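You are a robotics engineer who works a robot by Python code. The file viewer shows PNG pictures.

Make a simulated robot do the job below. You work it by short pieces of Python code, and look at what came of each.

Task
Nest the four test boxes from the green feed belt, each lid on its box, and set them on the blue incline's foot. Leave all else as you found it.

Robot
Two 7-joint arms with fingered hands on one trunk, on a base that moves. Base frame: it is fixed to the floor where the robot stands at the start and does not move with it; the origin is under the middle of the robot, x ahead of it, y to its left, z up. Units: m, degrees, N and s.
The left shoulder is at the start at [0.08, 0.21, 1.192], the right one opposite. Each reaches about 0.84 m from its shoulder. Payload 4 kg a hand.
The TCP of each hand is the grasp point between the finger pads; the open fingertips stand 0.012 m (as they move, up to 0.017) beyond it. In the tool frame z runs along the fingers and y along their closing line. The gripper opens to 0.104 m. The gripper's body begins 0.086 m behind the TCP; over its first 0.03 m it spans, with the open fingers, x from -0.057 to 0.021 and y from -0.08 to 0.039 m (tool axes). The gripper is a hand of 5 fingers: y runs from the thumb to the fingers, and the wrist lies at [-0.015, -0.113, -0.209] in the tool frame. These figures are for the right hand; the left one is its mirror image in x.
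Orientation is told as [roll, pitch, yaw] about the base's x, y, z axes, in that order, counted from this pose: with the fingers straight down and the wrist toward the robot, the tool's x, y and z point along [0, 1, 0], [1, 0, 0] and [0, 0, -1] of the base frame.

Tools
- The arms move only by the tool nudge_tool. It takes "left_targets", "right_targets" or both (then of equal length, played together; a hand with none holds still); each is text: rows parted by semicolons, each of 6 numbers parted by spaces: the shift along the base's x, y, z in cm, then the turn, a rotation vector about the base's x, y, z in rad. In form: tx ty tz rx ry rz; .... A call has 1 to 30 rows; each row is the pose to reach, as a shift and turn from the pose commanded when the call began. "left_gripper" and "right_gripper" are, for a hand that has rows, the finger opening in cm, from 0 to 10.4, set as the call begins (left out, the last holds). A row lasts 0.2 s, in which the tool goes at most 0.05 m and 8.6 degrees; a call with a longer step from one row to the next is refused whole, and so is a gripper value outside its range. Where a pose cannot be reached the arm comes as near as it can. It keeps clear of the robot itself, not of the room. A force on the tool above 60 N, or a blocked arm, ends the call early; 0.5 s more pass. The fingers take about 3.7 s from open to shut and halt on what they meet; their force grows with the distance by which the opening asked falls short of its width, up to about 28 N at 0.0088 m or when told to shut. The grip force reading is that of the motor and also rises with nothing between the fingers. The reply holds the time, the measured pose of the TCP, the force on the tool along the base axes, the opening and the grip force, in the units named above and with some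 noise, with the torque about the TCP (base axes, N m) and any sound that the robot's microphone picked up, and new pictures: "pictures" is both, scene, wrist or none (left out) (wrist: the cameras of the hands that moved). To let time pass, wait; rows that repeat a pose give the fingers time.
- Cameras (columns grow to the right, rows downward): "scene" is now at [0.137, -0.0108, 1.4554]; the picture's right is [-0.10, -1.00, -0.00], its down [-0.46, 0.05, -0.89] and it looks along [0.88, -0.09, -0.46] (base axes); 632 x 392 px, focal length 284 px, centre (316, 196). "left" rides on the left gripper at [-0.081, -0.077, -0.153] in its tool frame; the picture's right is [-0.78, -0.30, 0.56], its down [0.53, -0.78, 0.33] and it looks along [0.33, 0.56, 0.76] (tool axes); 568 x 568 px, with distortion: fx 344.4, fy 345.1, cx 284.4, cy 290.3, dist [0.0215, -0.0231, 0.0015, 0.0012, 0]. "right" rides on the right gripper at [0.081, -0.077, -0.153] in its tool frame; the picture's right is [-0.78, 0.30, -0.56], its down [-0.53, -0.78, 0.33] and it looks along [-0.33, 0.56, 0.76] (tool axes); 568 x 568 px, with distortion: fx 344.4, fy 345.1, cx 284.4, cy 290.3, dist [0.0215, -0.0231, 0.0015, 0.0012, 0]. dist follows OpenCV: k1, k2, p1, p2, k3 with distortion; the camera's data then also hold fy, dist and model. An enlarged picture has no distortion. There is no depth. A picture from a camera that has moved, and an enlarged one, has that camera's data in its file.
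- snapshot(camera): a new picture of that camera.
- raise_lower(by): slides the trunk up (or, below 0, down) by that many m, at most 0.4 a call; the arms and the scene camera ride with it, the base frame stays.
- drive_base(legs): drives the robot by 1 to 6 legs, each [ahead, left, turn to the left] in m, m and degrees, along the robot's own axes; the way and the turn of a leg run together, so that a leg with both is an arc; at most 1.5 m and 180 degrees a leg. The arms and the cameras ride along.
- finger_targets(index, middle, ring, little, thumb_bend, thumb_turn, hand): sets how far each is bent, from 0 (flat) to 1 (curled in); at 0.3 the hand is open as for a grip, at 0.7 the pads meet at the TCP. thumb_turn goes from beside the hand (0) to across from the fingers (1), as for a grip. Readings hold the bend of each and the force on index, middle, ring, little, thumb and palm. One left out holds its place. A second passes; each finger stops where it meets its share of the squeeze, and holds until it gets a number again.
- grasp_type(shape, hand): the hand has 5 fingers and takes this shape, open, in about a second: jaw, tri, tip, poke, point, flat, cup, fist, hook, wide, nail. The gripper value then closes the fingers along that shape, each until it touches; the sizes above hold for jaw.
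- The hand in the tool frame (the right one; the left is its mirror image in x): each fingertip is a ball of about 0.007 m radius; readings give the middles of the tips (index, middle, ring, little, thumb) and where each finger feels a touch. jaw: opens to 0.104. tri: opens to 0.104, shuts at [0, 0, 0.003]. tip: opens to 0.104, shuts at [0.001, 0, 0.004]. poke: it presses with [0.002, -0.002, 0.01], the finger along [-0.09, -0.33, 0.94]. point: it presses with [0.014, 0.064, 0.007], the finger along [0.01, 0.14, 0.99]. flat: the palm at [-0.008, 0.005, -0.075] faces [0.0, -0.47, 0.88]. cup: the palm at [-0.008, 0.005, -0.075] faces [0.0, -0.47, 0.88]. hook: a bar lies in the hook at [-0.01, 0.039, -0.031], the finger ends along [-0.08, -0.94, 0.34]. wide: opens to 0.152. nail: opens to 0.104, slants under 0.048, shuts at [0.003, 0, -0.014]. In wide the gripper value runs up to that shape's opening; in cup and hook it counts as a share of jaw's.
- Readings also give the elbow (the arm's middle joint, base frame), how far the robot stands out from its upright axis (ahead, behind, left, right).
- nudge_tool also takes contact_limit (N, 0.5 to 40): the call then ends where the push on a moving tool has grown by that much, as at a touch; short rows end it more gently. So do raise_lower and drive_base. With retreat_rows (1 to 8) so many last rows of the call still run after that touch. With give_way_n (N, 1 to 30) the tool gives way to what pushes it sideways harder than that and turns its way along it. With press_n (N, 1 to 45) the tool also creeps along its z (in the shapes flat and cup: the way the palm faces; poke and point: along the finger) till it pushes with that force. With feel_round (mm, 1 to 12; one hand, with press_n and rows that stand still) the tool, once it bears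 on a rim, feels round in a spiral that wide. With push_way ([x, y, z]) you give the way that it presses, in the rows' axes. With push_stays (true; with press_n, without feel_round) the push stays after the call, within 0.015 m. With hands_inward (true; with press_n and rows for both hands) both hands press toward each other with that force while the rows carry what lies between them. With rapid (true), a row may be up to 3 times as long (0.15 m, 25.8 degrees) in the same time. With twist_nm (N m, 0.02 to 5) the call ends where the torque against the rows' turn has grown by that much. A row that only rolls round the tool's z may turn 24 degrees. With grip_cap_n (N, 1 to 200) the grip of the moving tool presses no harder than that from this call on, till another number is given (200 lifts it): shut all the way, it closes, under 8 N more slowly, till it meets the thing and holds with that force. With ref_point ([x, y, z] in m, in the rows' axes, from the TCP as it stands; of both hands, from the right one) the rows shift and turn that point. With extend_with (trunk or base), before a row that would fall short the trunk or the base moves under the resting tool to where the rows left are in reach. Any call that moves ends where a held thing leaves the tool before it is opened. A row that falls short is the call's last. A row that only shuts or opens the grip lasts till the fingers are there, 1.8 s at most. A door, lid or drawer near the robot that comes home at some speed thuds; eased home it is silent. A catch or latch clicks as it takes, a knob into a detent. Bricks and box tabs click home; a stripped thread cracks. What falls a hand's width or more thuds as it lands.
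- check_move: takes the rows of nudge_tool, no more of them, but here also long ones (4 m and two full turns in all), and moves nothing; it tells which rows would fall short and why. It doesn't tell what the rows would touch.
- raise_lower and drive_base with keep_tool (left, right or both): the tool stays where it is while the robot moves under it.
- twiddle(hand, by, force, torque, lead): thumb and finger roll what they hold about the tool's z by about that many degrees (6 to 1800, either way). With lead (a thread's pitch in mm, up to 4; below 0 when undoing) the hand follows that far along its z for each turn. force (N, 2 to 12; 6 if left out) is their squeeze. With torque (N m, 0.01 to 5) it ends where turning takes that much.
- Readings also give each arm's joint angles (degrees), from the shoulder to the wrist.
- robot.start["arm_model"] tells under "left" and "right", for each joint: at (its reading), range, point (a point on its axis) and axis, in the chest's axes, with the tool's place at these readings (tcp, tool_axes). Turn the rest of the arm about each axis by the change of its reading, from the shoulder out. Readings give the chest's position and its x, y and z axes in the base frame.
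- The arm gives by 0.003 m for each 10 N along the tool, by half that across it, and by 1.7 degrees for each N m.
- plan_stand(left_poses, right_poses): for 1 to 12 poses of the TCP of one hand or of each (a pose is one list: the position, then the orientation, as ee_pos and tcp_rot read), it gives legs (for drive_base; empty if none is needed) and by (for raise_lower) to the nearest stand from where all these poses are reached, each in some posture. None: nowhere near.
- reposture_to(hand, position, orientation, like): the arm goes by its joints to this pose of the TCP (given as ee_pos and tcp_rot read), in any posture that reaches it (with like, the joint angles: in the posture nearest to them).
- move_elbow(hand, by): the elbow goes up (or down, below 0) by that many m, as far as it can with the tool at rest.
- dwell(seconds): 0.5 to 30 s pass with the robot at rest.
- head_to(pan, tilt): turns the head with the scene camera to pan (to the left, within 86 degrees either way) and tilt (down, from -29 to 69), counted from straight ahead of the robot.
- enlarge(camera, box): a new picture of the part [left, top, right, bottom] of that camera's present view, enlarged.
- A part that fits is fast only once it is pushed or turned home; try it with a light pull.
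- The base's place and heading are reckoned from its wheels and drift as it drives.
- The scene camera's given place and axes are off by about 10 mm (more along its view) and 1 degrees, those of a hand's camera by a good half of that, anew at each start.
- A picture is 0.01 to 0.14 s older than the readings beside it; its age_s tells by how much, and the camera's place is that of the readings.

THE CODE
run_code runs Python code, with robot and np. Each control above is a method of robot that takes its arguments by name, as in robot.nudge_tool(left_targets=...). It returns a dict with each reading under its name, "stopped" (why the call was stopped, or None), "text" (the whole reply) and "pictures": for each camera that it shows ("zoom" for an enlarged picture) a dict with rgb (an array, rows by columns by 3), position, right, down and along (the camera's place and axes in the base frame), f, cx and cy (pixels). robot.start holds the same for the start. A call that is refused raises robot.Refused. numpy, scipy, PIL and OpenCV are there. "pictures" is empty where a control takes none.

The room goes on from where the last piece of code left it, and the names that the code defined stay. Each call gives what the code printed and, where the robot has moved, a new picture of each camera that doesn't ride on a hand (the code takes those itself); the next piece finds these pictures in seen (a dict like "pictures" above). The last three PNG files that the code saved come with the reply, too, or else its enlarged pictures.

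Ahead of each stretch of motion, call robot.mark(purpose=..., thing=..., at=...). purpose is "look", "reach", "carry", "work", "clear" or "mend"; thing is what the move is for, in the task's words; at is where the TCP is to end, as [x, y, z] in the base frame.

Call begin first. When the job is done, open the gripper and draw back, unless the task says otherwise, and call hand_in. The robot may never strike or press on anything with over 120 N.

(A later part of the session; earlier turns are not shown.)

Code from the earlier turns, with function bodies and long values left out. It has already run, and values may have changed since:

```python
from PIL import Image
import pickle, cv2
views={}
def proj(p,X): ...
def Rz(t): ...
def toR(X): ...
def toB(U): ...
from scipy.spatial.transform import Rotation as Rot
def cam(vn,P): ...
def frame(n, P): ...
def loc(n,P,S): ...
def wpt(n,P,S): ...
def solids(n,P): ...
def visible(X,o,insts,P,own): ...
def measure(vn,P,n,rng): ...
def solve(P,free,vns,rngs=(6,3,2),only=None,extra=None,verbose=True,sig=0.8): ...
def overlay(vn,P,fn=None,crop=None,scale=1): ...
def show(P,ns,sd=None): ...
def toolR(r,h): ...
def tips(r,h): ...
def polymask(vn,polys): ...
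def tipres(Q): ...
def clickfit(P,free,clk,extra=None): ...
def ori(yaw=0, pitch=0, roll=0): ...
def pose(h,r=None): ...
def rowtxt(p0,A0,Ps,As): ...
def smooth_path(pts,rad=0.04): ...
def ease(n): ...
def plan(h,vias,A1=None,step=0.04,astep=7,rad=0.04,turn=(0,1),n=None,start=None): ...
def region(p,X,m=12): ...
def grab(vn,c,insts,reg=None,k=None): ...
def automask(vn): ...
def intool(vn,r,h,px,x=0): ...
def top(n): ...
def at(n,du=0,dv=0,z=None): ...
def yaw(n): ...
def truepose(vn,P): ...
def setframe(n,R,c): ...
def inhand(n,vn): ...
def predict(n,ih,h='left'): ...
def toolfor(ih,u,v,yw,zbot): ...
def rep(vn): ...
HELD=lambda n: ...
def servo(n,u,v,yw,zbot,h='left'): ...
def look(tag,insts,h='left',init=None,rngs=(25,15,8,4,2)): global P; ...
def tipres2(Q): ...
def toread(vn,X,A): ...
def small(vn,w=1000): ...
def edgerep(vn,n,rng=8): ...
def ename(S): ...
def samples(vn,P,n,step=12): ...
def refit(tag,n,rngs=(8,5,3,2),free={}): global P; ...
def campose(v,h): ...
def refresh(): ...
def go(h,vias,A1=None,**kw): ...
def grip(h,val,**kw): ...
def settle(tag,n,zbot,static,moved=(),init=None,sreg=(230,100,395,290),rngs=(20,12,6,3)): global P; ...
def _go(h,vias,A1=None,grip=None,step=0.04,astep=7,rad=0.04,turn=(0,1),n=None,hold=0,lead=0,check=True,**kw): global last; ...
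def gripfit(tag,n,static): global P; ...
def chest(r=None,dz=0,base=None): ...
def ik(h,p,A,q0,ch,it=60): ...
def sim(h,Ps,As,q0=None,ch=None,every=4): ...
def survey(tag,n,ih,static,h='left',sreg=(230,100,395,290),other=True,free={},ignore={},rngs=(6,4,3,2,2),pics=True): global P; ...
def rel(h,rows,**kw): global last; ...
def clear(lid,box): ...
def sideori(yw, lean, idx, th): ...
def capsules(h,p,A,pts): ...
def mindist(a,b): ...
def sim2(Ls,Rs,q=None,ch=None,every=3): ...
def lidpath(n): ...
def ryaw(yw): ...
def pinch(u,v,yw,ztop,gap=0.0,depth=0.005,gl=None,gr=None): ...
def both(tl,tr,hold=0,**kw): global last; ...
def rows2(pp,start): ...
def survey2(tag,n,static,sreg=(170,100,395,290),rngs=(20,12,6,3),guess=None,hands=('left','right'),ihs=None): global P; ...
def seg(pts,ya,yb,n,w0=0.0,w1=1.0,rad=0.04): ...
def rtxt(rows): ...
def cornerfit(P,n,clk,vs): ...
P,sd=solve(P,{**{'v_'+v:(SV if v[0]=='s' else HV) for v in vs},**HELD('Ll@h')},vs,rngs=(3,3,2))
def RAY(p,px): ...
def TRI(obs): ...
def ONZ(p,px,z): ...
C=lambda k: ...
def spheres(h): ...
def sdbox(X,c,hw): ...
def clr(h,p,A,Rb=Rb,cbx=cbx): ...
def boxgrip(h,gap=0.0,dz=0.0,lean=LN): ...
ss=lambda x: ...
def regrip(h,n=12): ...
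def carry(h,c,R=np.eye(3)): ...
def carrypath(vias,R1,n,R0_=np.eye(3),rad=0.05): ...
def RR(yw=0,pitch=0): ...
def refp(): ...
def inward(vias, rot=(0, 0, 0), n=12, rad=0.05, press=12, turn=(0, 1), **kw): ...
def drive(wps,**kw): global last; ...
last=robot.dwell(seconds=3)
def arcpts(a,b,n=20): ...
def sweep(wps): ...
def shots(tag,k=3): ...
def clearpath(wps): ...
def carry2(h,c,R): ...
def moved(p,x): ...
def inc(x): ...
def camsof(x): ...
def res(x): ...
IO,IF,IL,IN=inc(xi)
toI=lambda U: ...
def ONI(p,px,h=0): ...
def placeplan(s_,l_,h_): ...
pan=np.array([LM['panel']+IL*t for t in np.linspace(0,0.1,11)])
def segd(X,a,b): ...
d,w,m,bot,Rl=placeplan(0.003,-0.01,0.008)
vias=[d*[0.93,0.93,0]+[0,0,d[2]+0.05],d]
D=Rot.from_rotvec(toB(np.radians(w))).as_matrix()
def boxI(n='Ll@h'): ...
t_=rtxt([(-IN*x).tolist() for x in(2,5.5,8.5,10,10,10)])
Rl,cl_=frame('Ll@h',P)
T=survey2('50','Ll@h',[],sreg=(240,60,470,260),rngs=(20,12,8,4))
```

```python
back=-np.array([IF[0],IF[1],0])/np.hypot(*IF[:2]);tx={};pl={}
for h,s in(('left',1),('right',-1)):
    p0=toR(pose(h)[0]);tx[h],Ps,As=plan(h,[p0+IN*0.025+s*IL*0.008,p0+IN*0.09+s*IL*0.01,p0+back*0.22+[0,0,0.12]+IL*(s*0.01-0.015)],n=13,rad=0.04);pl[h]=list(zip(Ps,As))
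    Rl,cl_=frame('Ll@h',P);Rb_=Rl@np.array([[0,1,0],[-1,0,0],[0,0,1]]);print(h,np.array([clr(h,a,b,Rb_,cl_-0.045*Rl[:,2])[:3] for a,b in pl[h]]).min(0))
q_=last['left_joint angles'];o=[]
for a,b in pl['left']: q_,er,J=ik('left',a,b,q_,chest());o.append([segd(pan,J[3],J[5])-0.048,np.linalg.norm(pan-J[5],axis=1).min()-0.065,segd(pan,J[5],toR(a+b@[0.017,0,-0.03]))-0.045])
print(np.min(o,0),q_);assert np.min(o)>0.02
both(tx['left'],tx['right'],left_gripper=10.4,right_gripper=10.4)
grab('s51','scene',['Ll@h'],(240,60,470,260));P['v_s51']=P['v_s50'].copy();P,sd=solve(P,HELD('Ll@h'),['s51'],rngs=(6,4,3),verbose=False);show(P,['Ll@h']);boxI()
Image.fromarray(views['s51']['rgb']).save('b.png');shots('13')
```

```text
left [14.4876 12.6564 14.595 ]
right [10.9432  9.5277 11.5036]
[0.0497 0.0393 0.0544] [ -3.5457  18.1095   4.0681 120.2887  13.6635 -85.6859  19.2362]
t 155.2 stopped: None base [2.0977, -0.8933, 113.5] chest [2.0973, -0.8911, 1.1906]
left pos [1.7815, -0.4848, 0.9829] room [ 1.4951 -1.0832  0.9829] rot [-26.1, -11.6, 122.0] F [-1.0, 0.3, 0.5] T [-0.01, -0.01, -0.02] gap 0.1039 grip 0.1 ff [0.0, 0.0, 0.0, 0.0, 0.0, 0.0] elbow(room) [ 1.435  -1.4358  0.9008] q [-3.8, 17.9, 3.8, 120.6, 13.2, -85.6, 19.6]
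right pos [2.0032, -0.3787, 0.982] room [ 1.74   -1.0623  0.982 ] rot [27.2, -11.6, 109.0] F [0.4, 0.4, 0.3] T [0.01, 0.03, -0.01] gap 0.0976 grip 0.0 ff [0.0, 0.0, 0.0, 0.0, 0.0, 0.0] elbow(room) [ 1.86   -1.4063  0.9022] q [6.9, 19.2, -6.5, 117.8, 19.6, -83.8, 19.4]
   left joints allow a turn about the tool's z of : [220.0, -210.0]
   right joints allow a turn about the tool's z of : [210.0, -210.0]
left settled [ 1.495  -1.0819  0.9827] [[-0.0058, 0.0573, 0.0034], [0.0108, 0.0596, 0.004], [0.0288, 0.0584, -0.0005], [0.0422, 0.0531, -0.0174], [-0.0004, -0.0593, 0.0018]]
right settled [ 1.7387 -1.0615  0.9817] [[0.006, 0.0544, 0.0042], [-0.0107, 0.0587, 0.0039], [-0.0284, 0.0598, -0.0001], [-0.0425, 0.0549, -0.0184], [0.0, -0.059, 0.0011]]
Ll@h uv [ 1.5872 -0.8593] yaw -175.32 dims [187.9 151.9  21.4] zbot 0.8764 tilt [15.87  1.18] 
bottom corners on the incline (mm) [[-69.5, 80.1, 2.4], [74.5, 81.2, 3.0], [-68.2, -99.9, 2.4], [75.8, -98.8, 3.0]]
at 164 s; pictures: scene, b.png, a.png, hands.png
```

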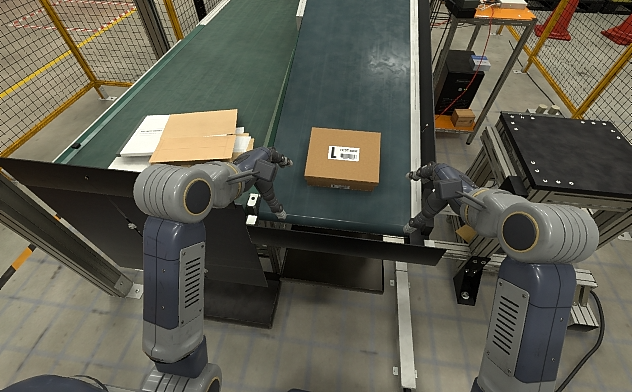

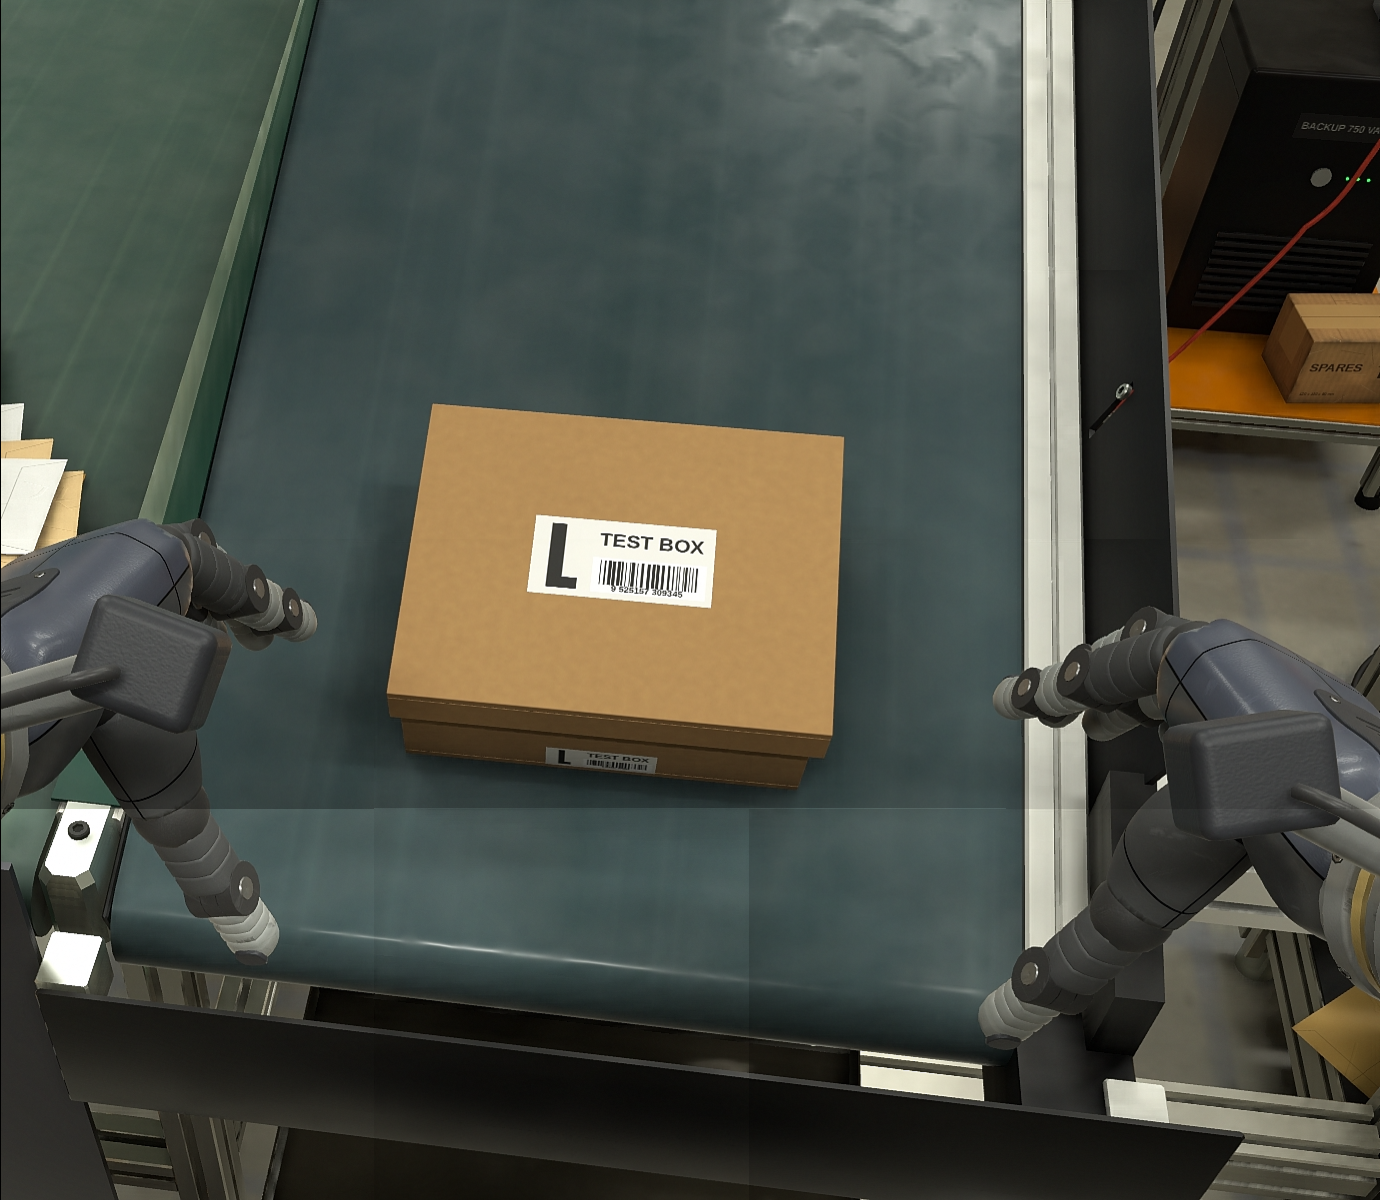

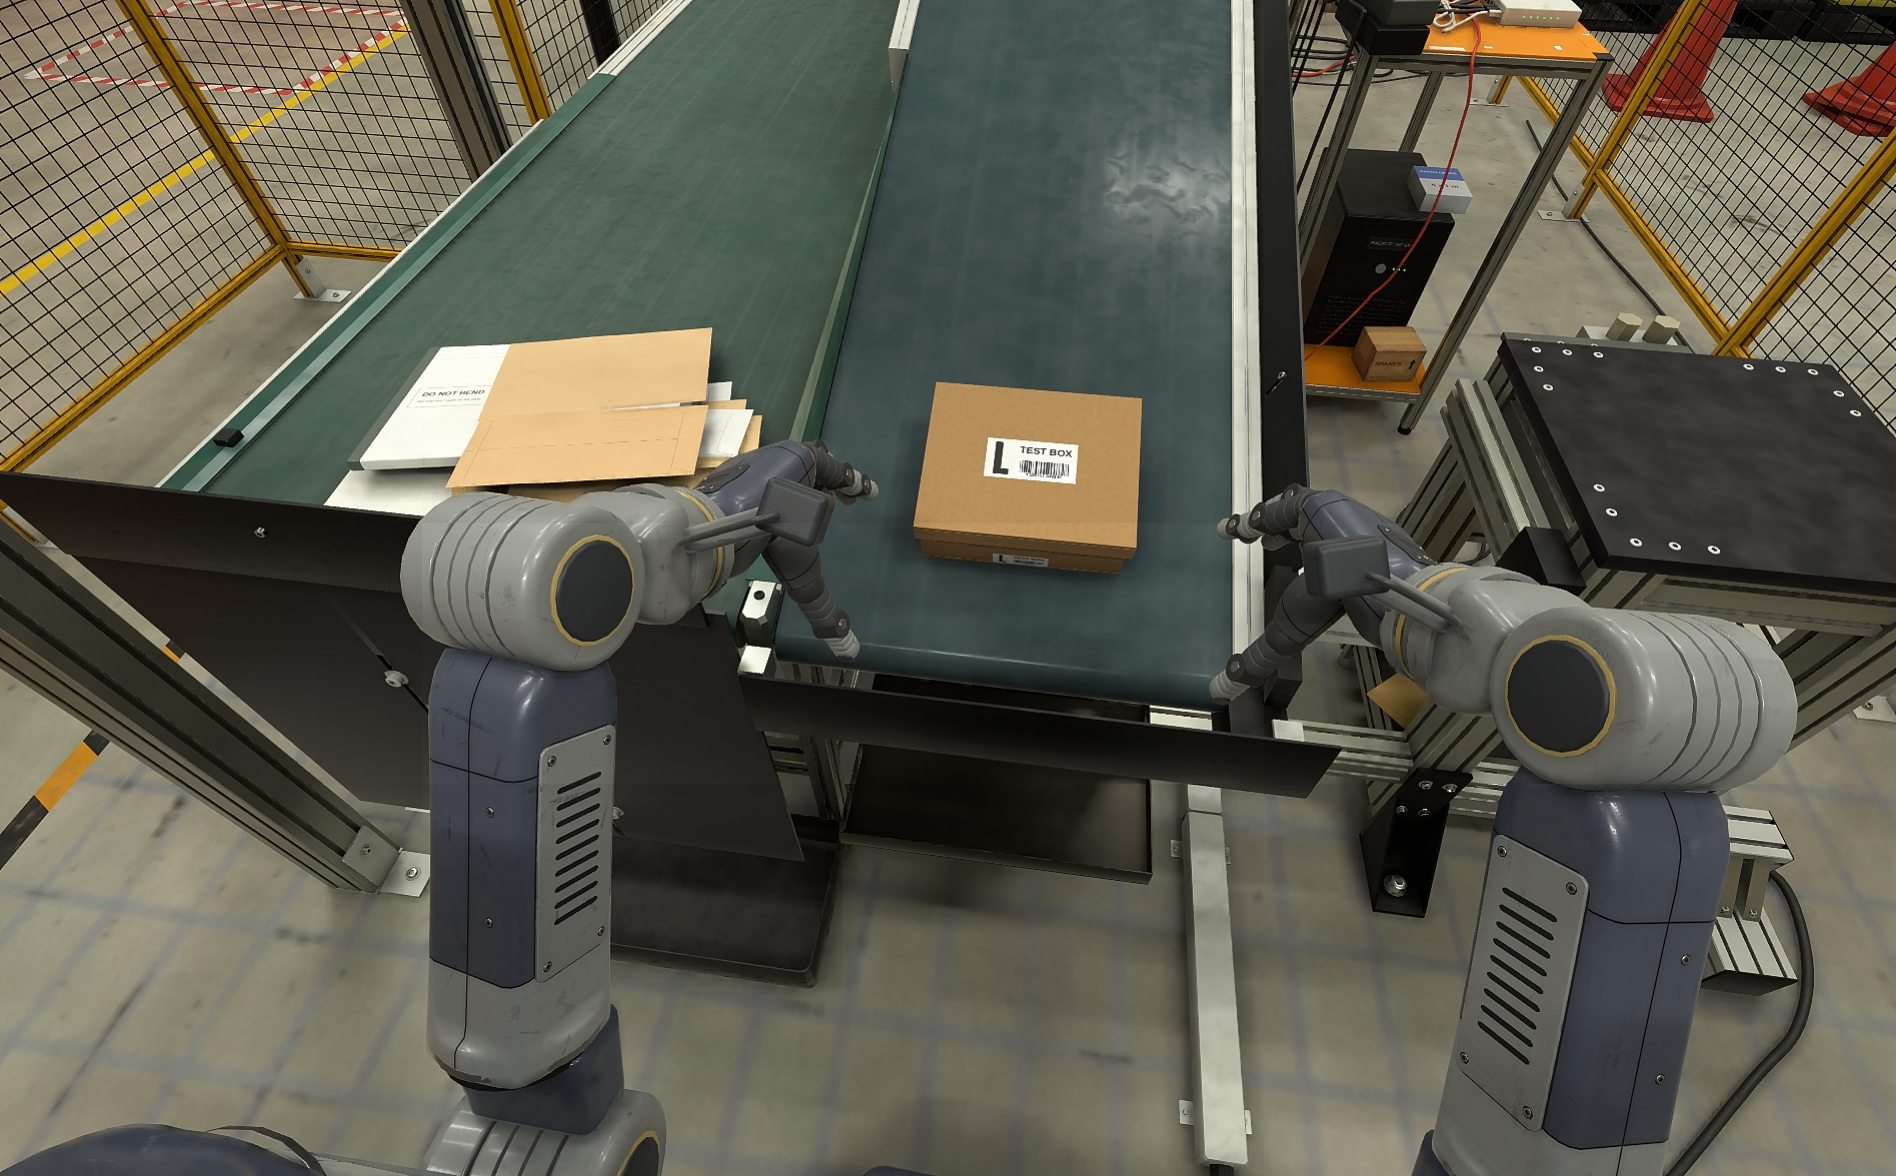

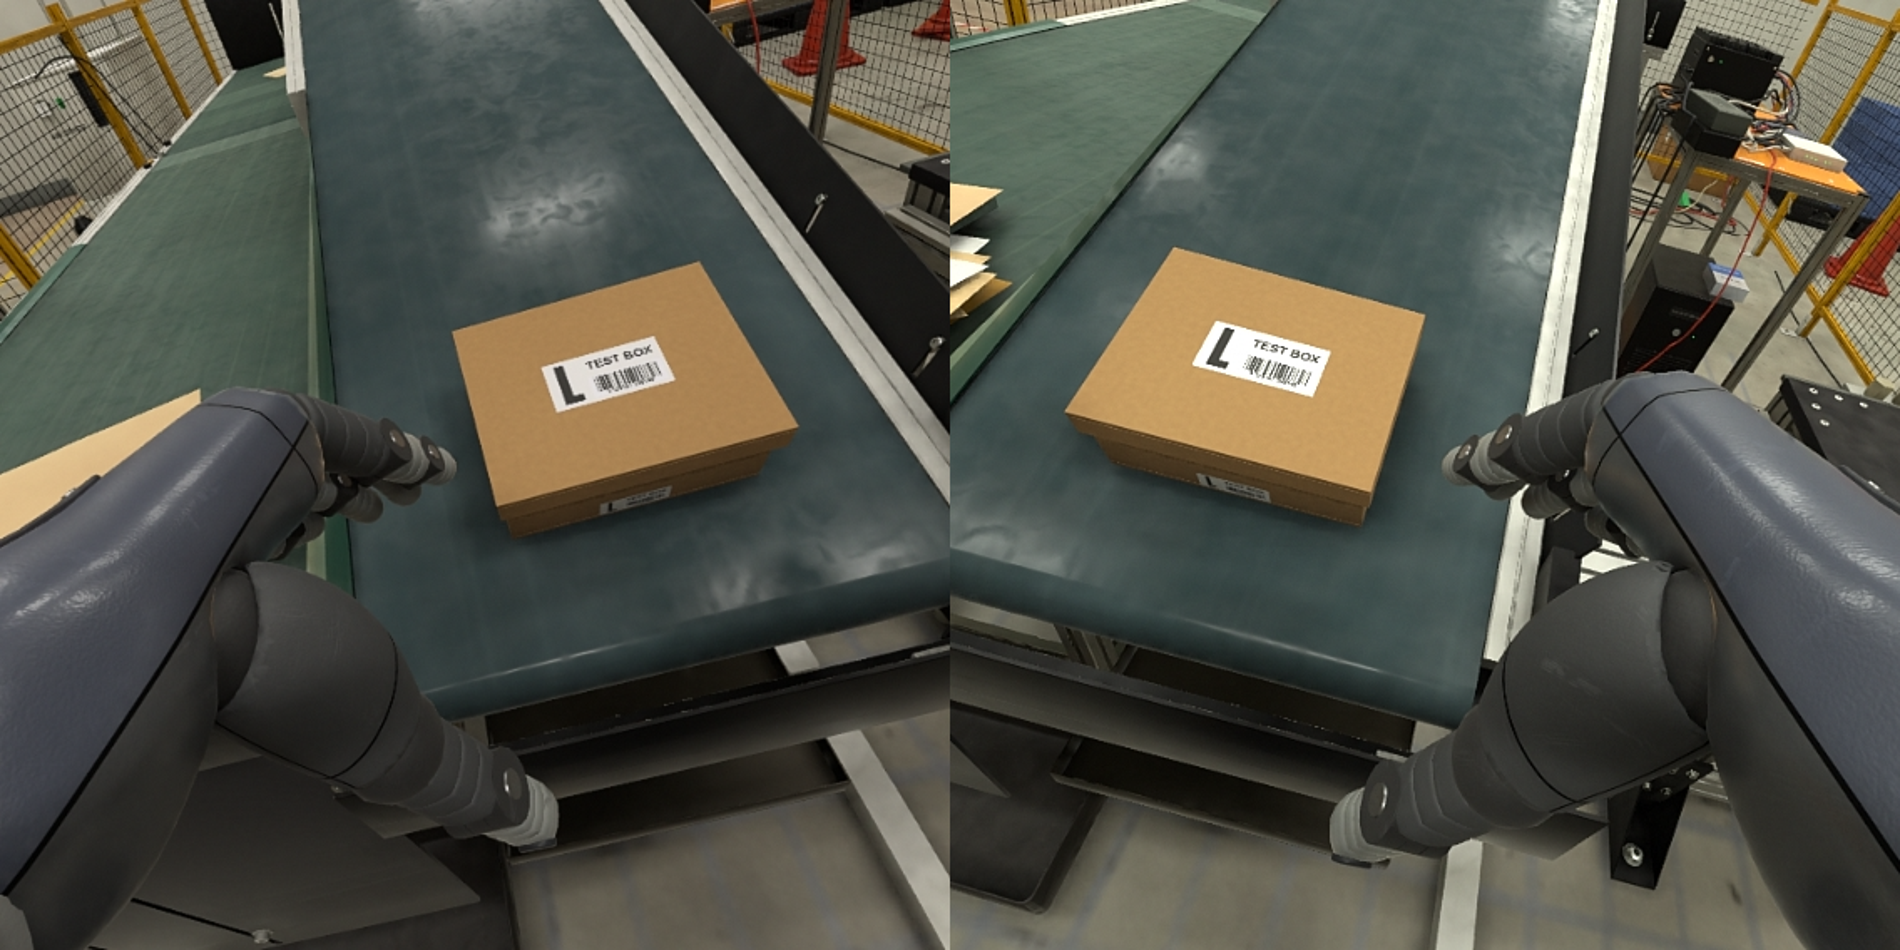

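```python
T=survey2('52','Ll@h',[],sreg=(240,60,470,260),rngs=(12,8,4));boxI()
Rl,cl_=frame('Ll@h',P);ims=[]
for vn in('L52','R52'):
    c=cam(vn,P);im=views[vn]['rgb'].copy();X=np.array([cl_+Rl@[a*0.09,0.072,-0.045] for a in np.linspace(-1,1,9)]);q=proj(c,X)
    for x in q: cv2.circle(im,(int(round(x[0])),int(round(x[1]))),2,(0,255,255),-1)
    x0,y0=(q.mean(0)-[380,300]).astype(int);ims.append(im[y0:y0+450,x0:x0+760])
Image.fromarray(np.hstack(ims)).save('c.png')
```

```text
L52 {'Ll@h': (85, 0.06)}
R52 {'Ll@h': (104, 0.07)}
s52 {'Ll@h': (84, 0.06)}
Ll@h uv [ 1.5877 -0.8593] yaw -175.34 dims [187.9 151.9  21.4] zbot 0.8769 tilt [15.8   1.17] 
L52 Ll@h Ft(16)0.0 FLv(2)0.2 Rt(16)-0.1 Nt(16)0.0 Lt(16)-0.1 Lb(16)0.1 NLv(3)-0.2
R52 Ll@h Ft(16)0.0 FLv(3)-0.2 Rt(16)-0.0 Nt(16)-0.0 Nb(16)0.3 NRv(3)-0.5 Lt(16)-0.0 Lb(16)0.2 NLv(2)1.1
s52 Ll@h Ft(16)-0.0 FLv(2)0.0 Rt(16)0.1 Nt(16)-0.0 Lt(16)0.0 Lb(16)0.3 NLv(2)0.0
L52 true-read (mm) [ 0.2047 -1.1004 -0.8063] deg [ 0.0687  0.0368 -0.0056]
left tips in the thing (mm) [[109.7, 121.1, 155.2], [124.8, 121.0, 147.8], [142.8, 124.5, 144.6], [161.2, 131.2, 155.0], [102.3, 237.4, 162.9]]
R52 true-read (mm) [-0.5144 -0.0876  0.9355] deg [ 0.0629 -0.0318  0.0732]
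right tips in the thing (mm) [[-132.4, 122.2, 154.7], [-147.9, 120.1, 147.4], [-165.6, 121.1, 143.3], [-185.7, 127.4, 154.0], [-127.3, 235.4, 163.1]]
bottom corners on the incline (mm) [[-69.4, 79.7, 3.0], [74.6, 80.7, 3.4], [-68.1, -100.3, 3.0], [75.9, -99.3, 3.4]]
at 175 s; pictures: hands.png, ov_s52.png, c.png
```

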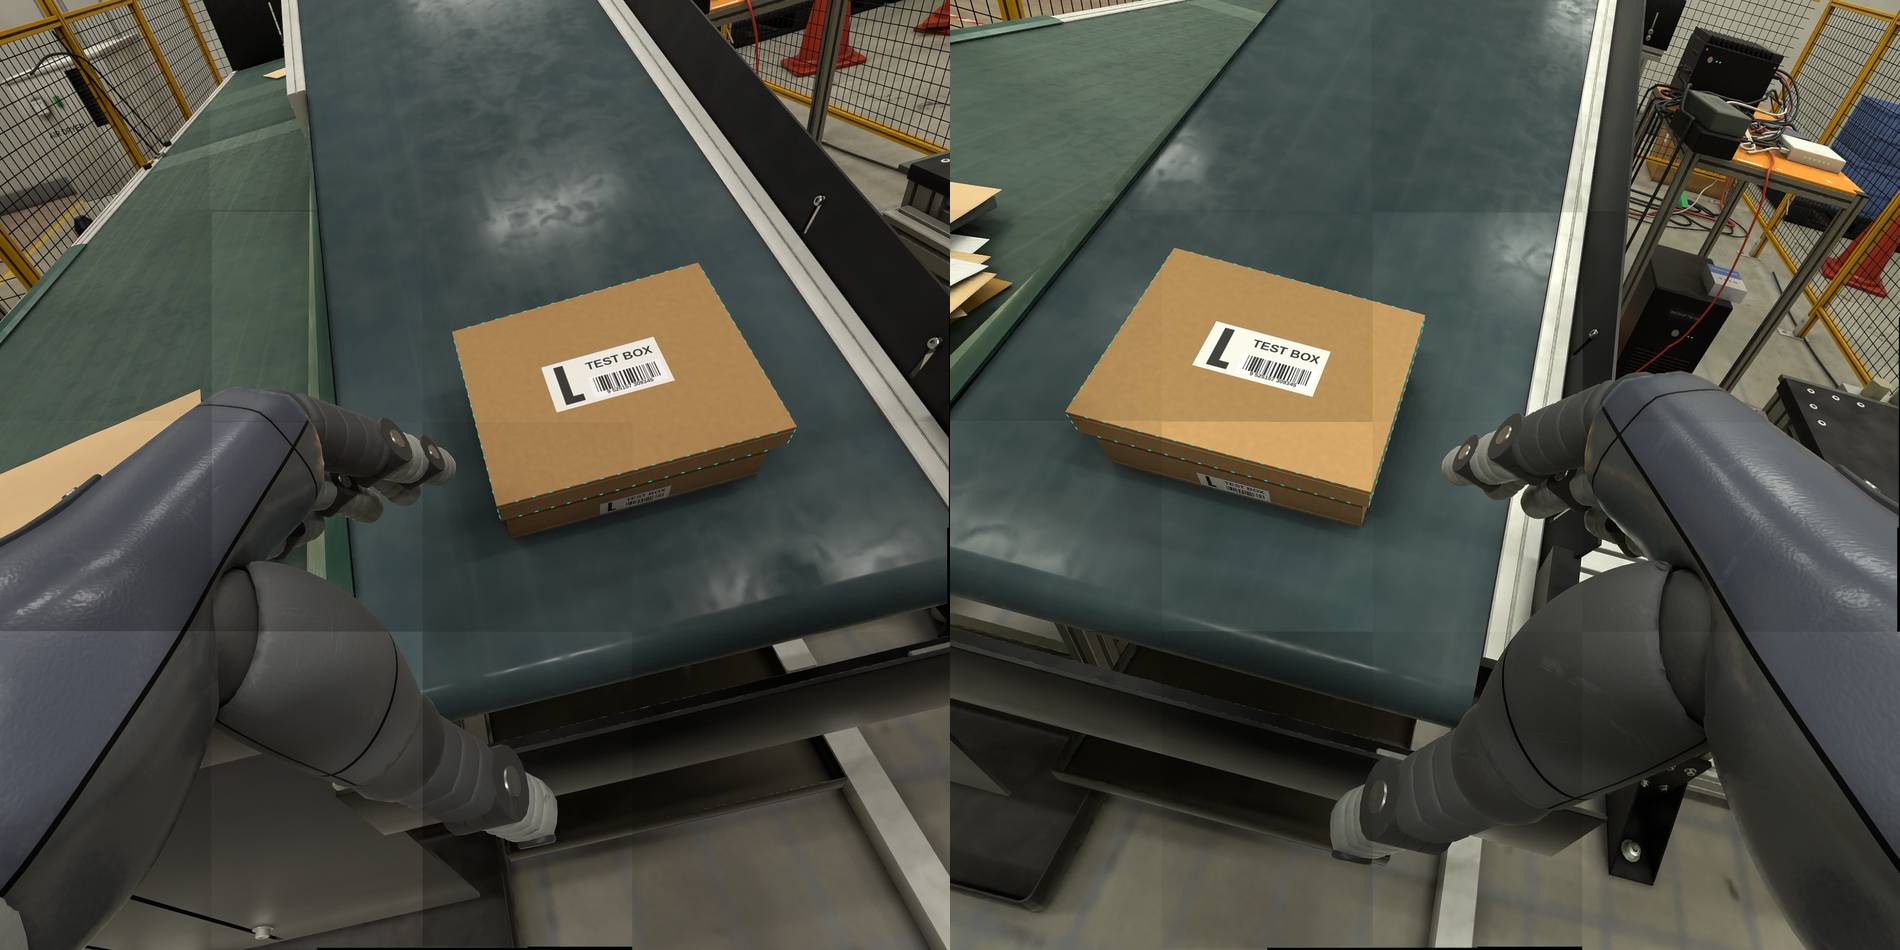

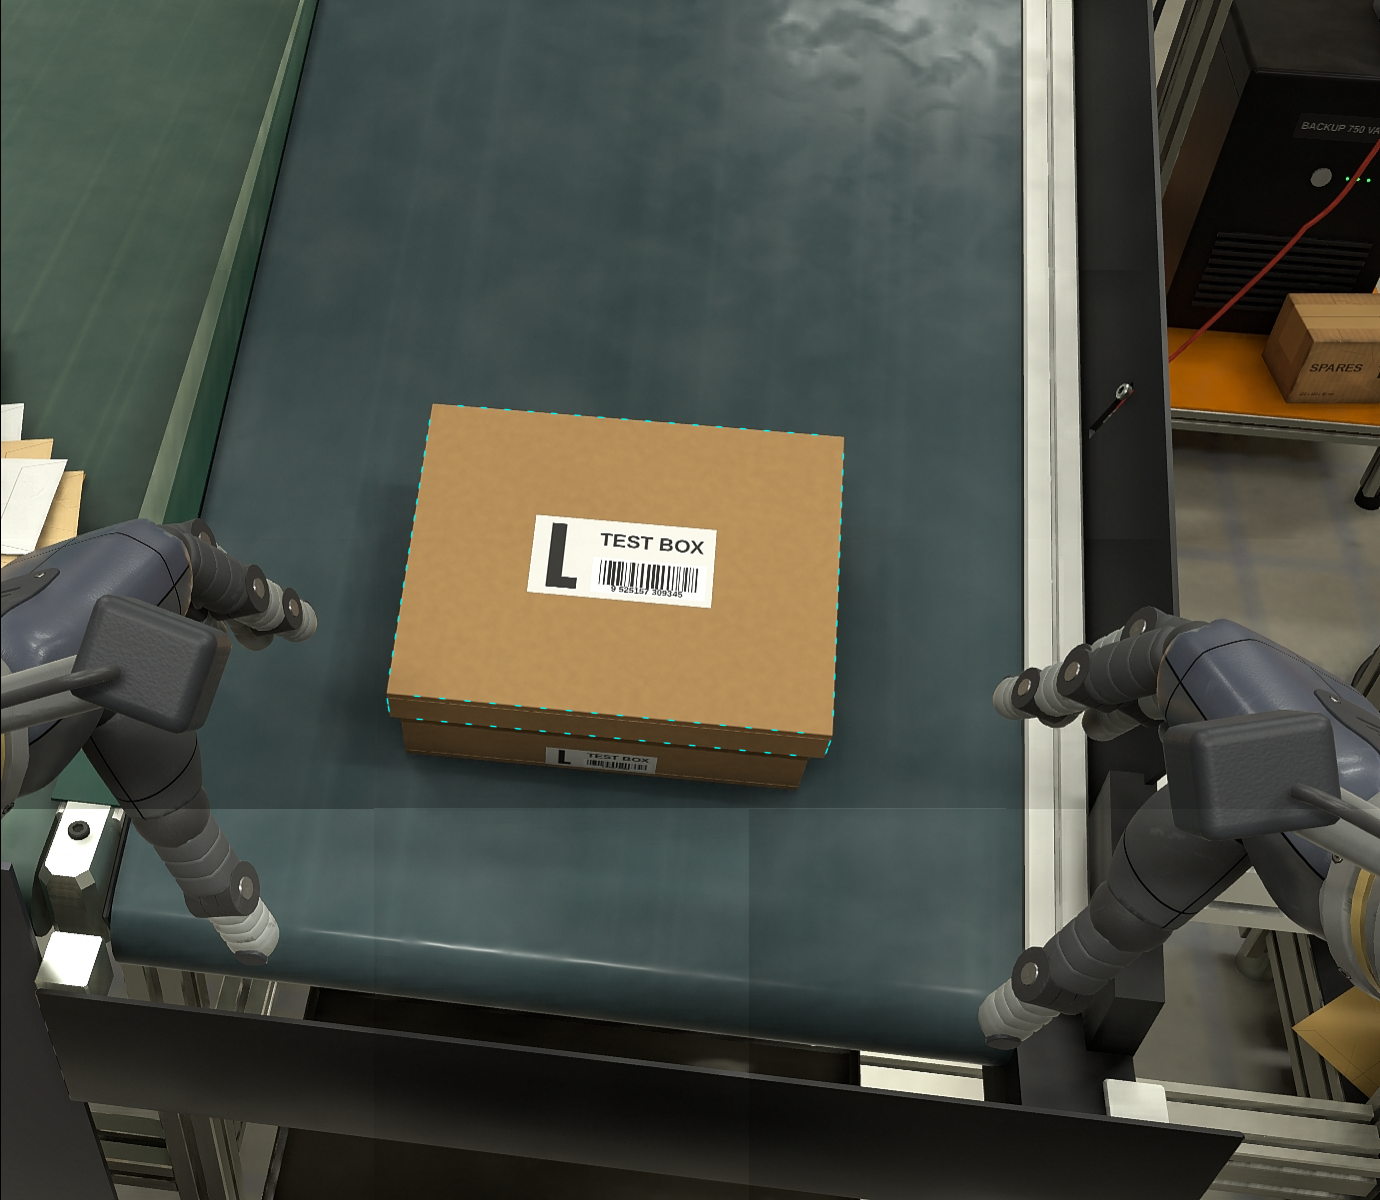

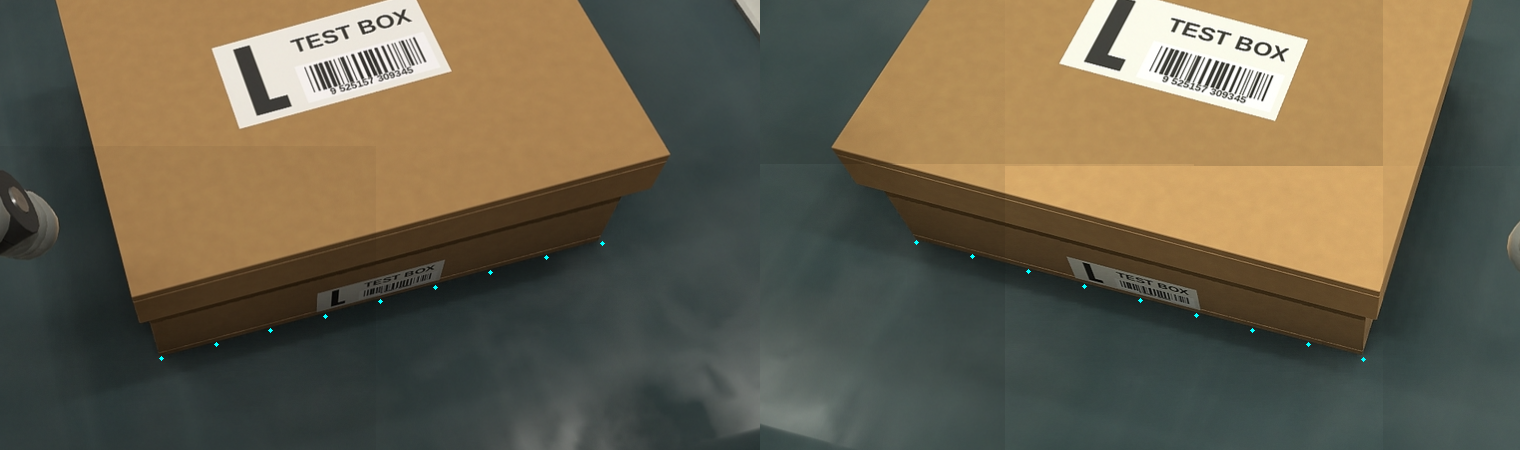

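Request:
hand_in()

```text
Handed in.
```

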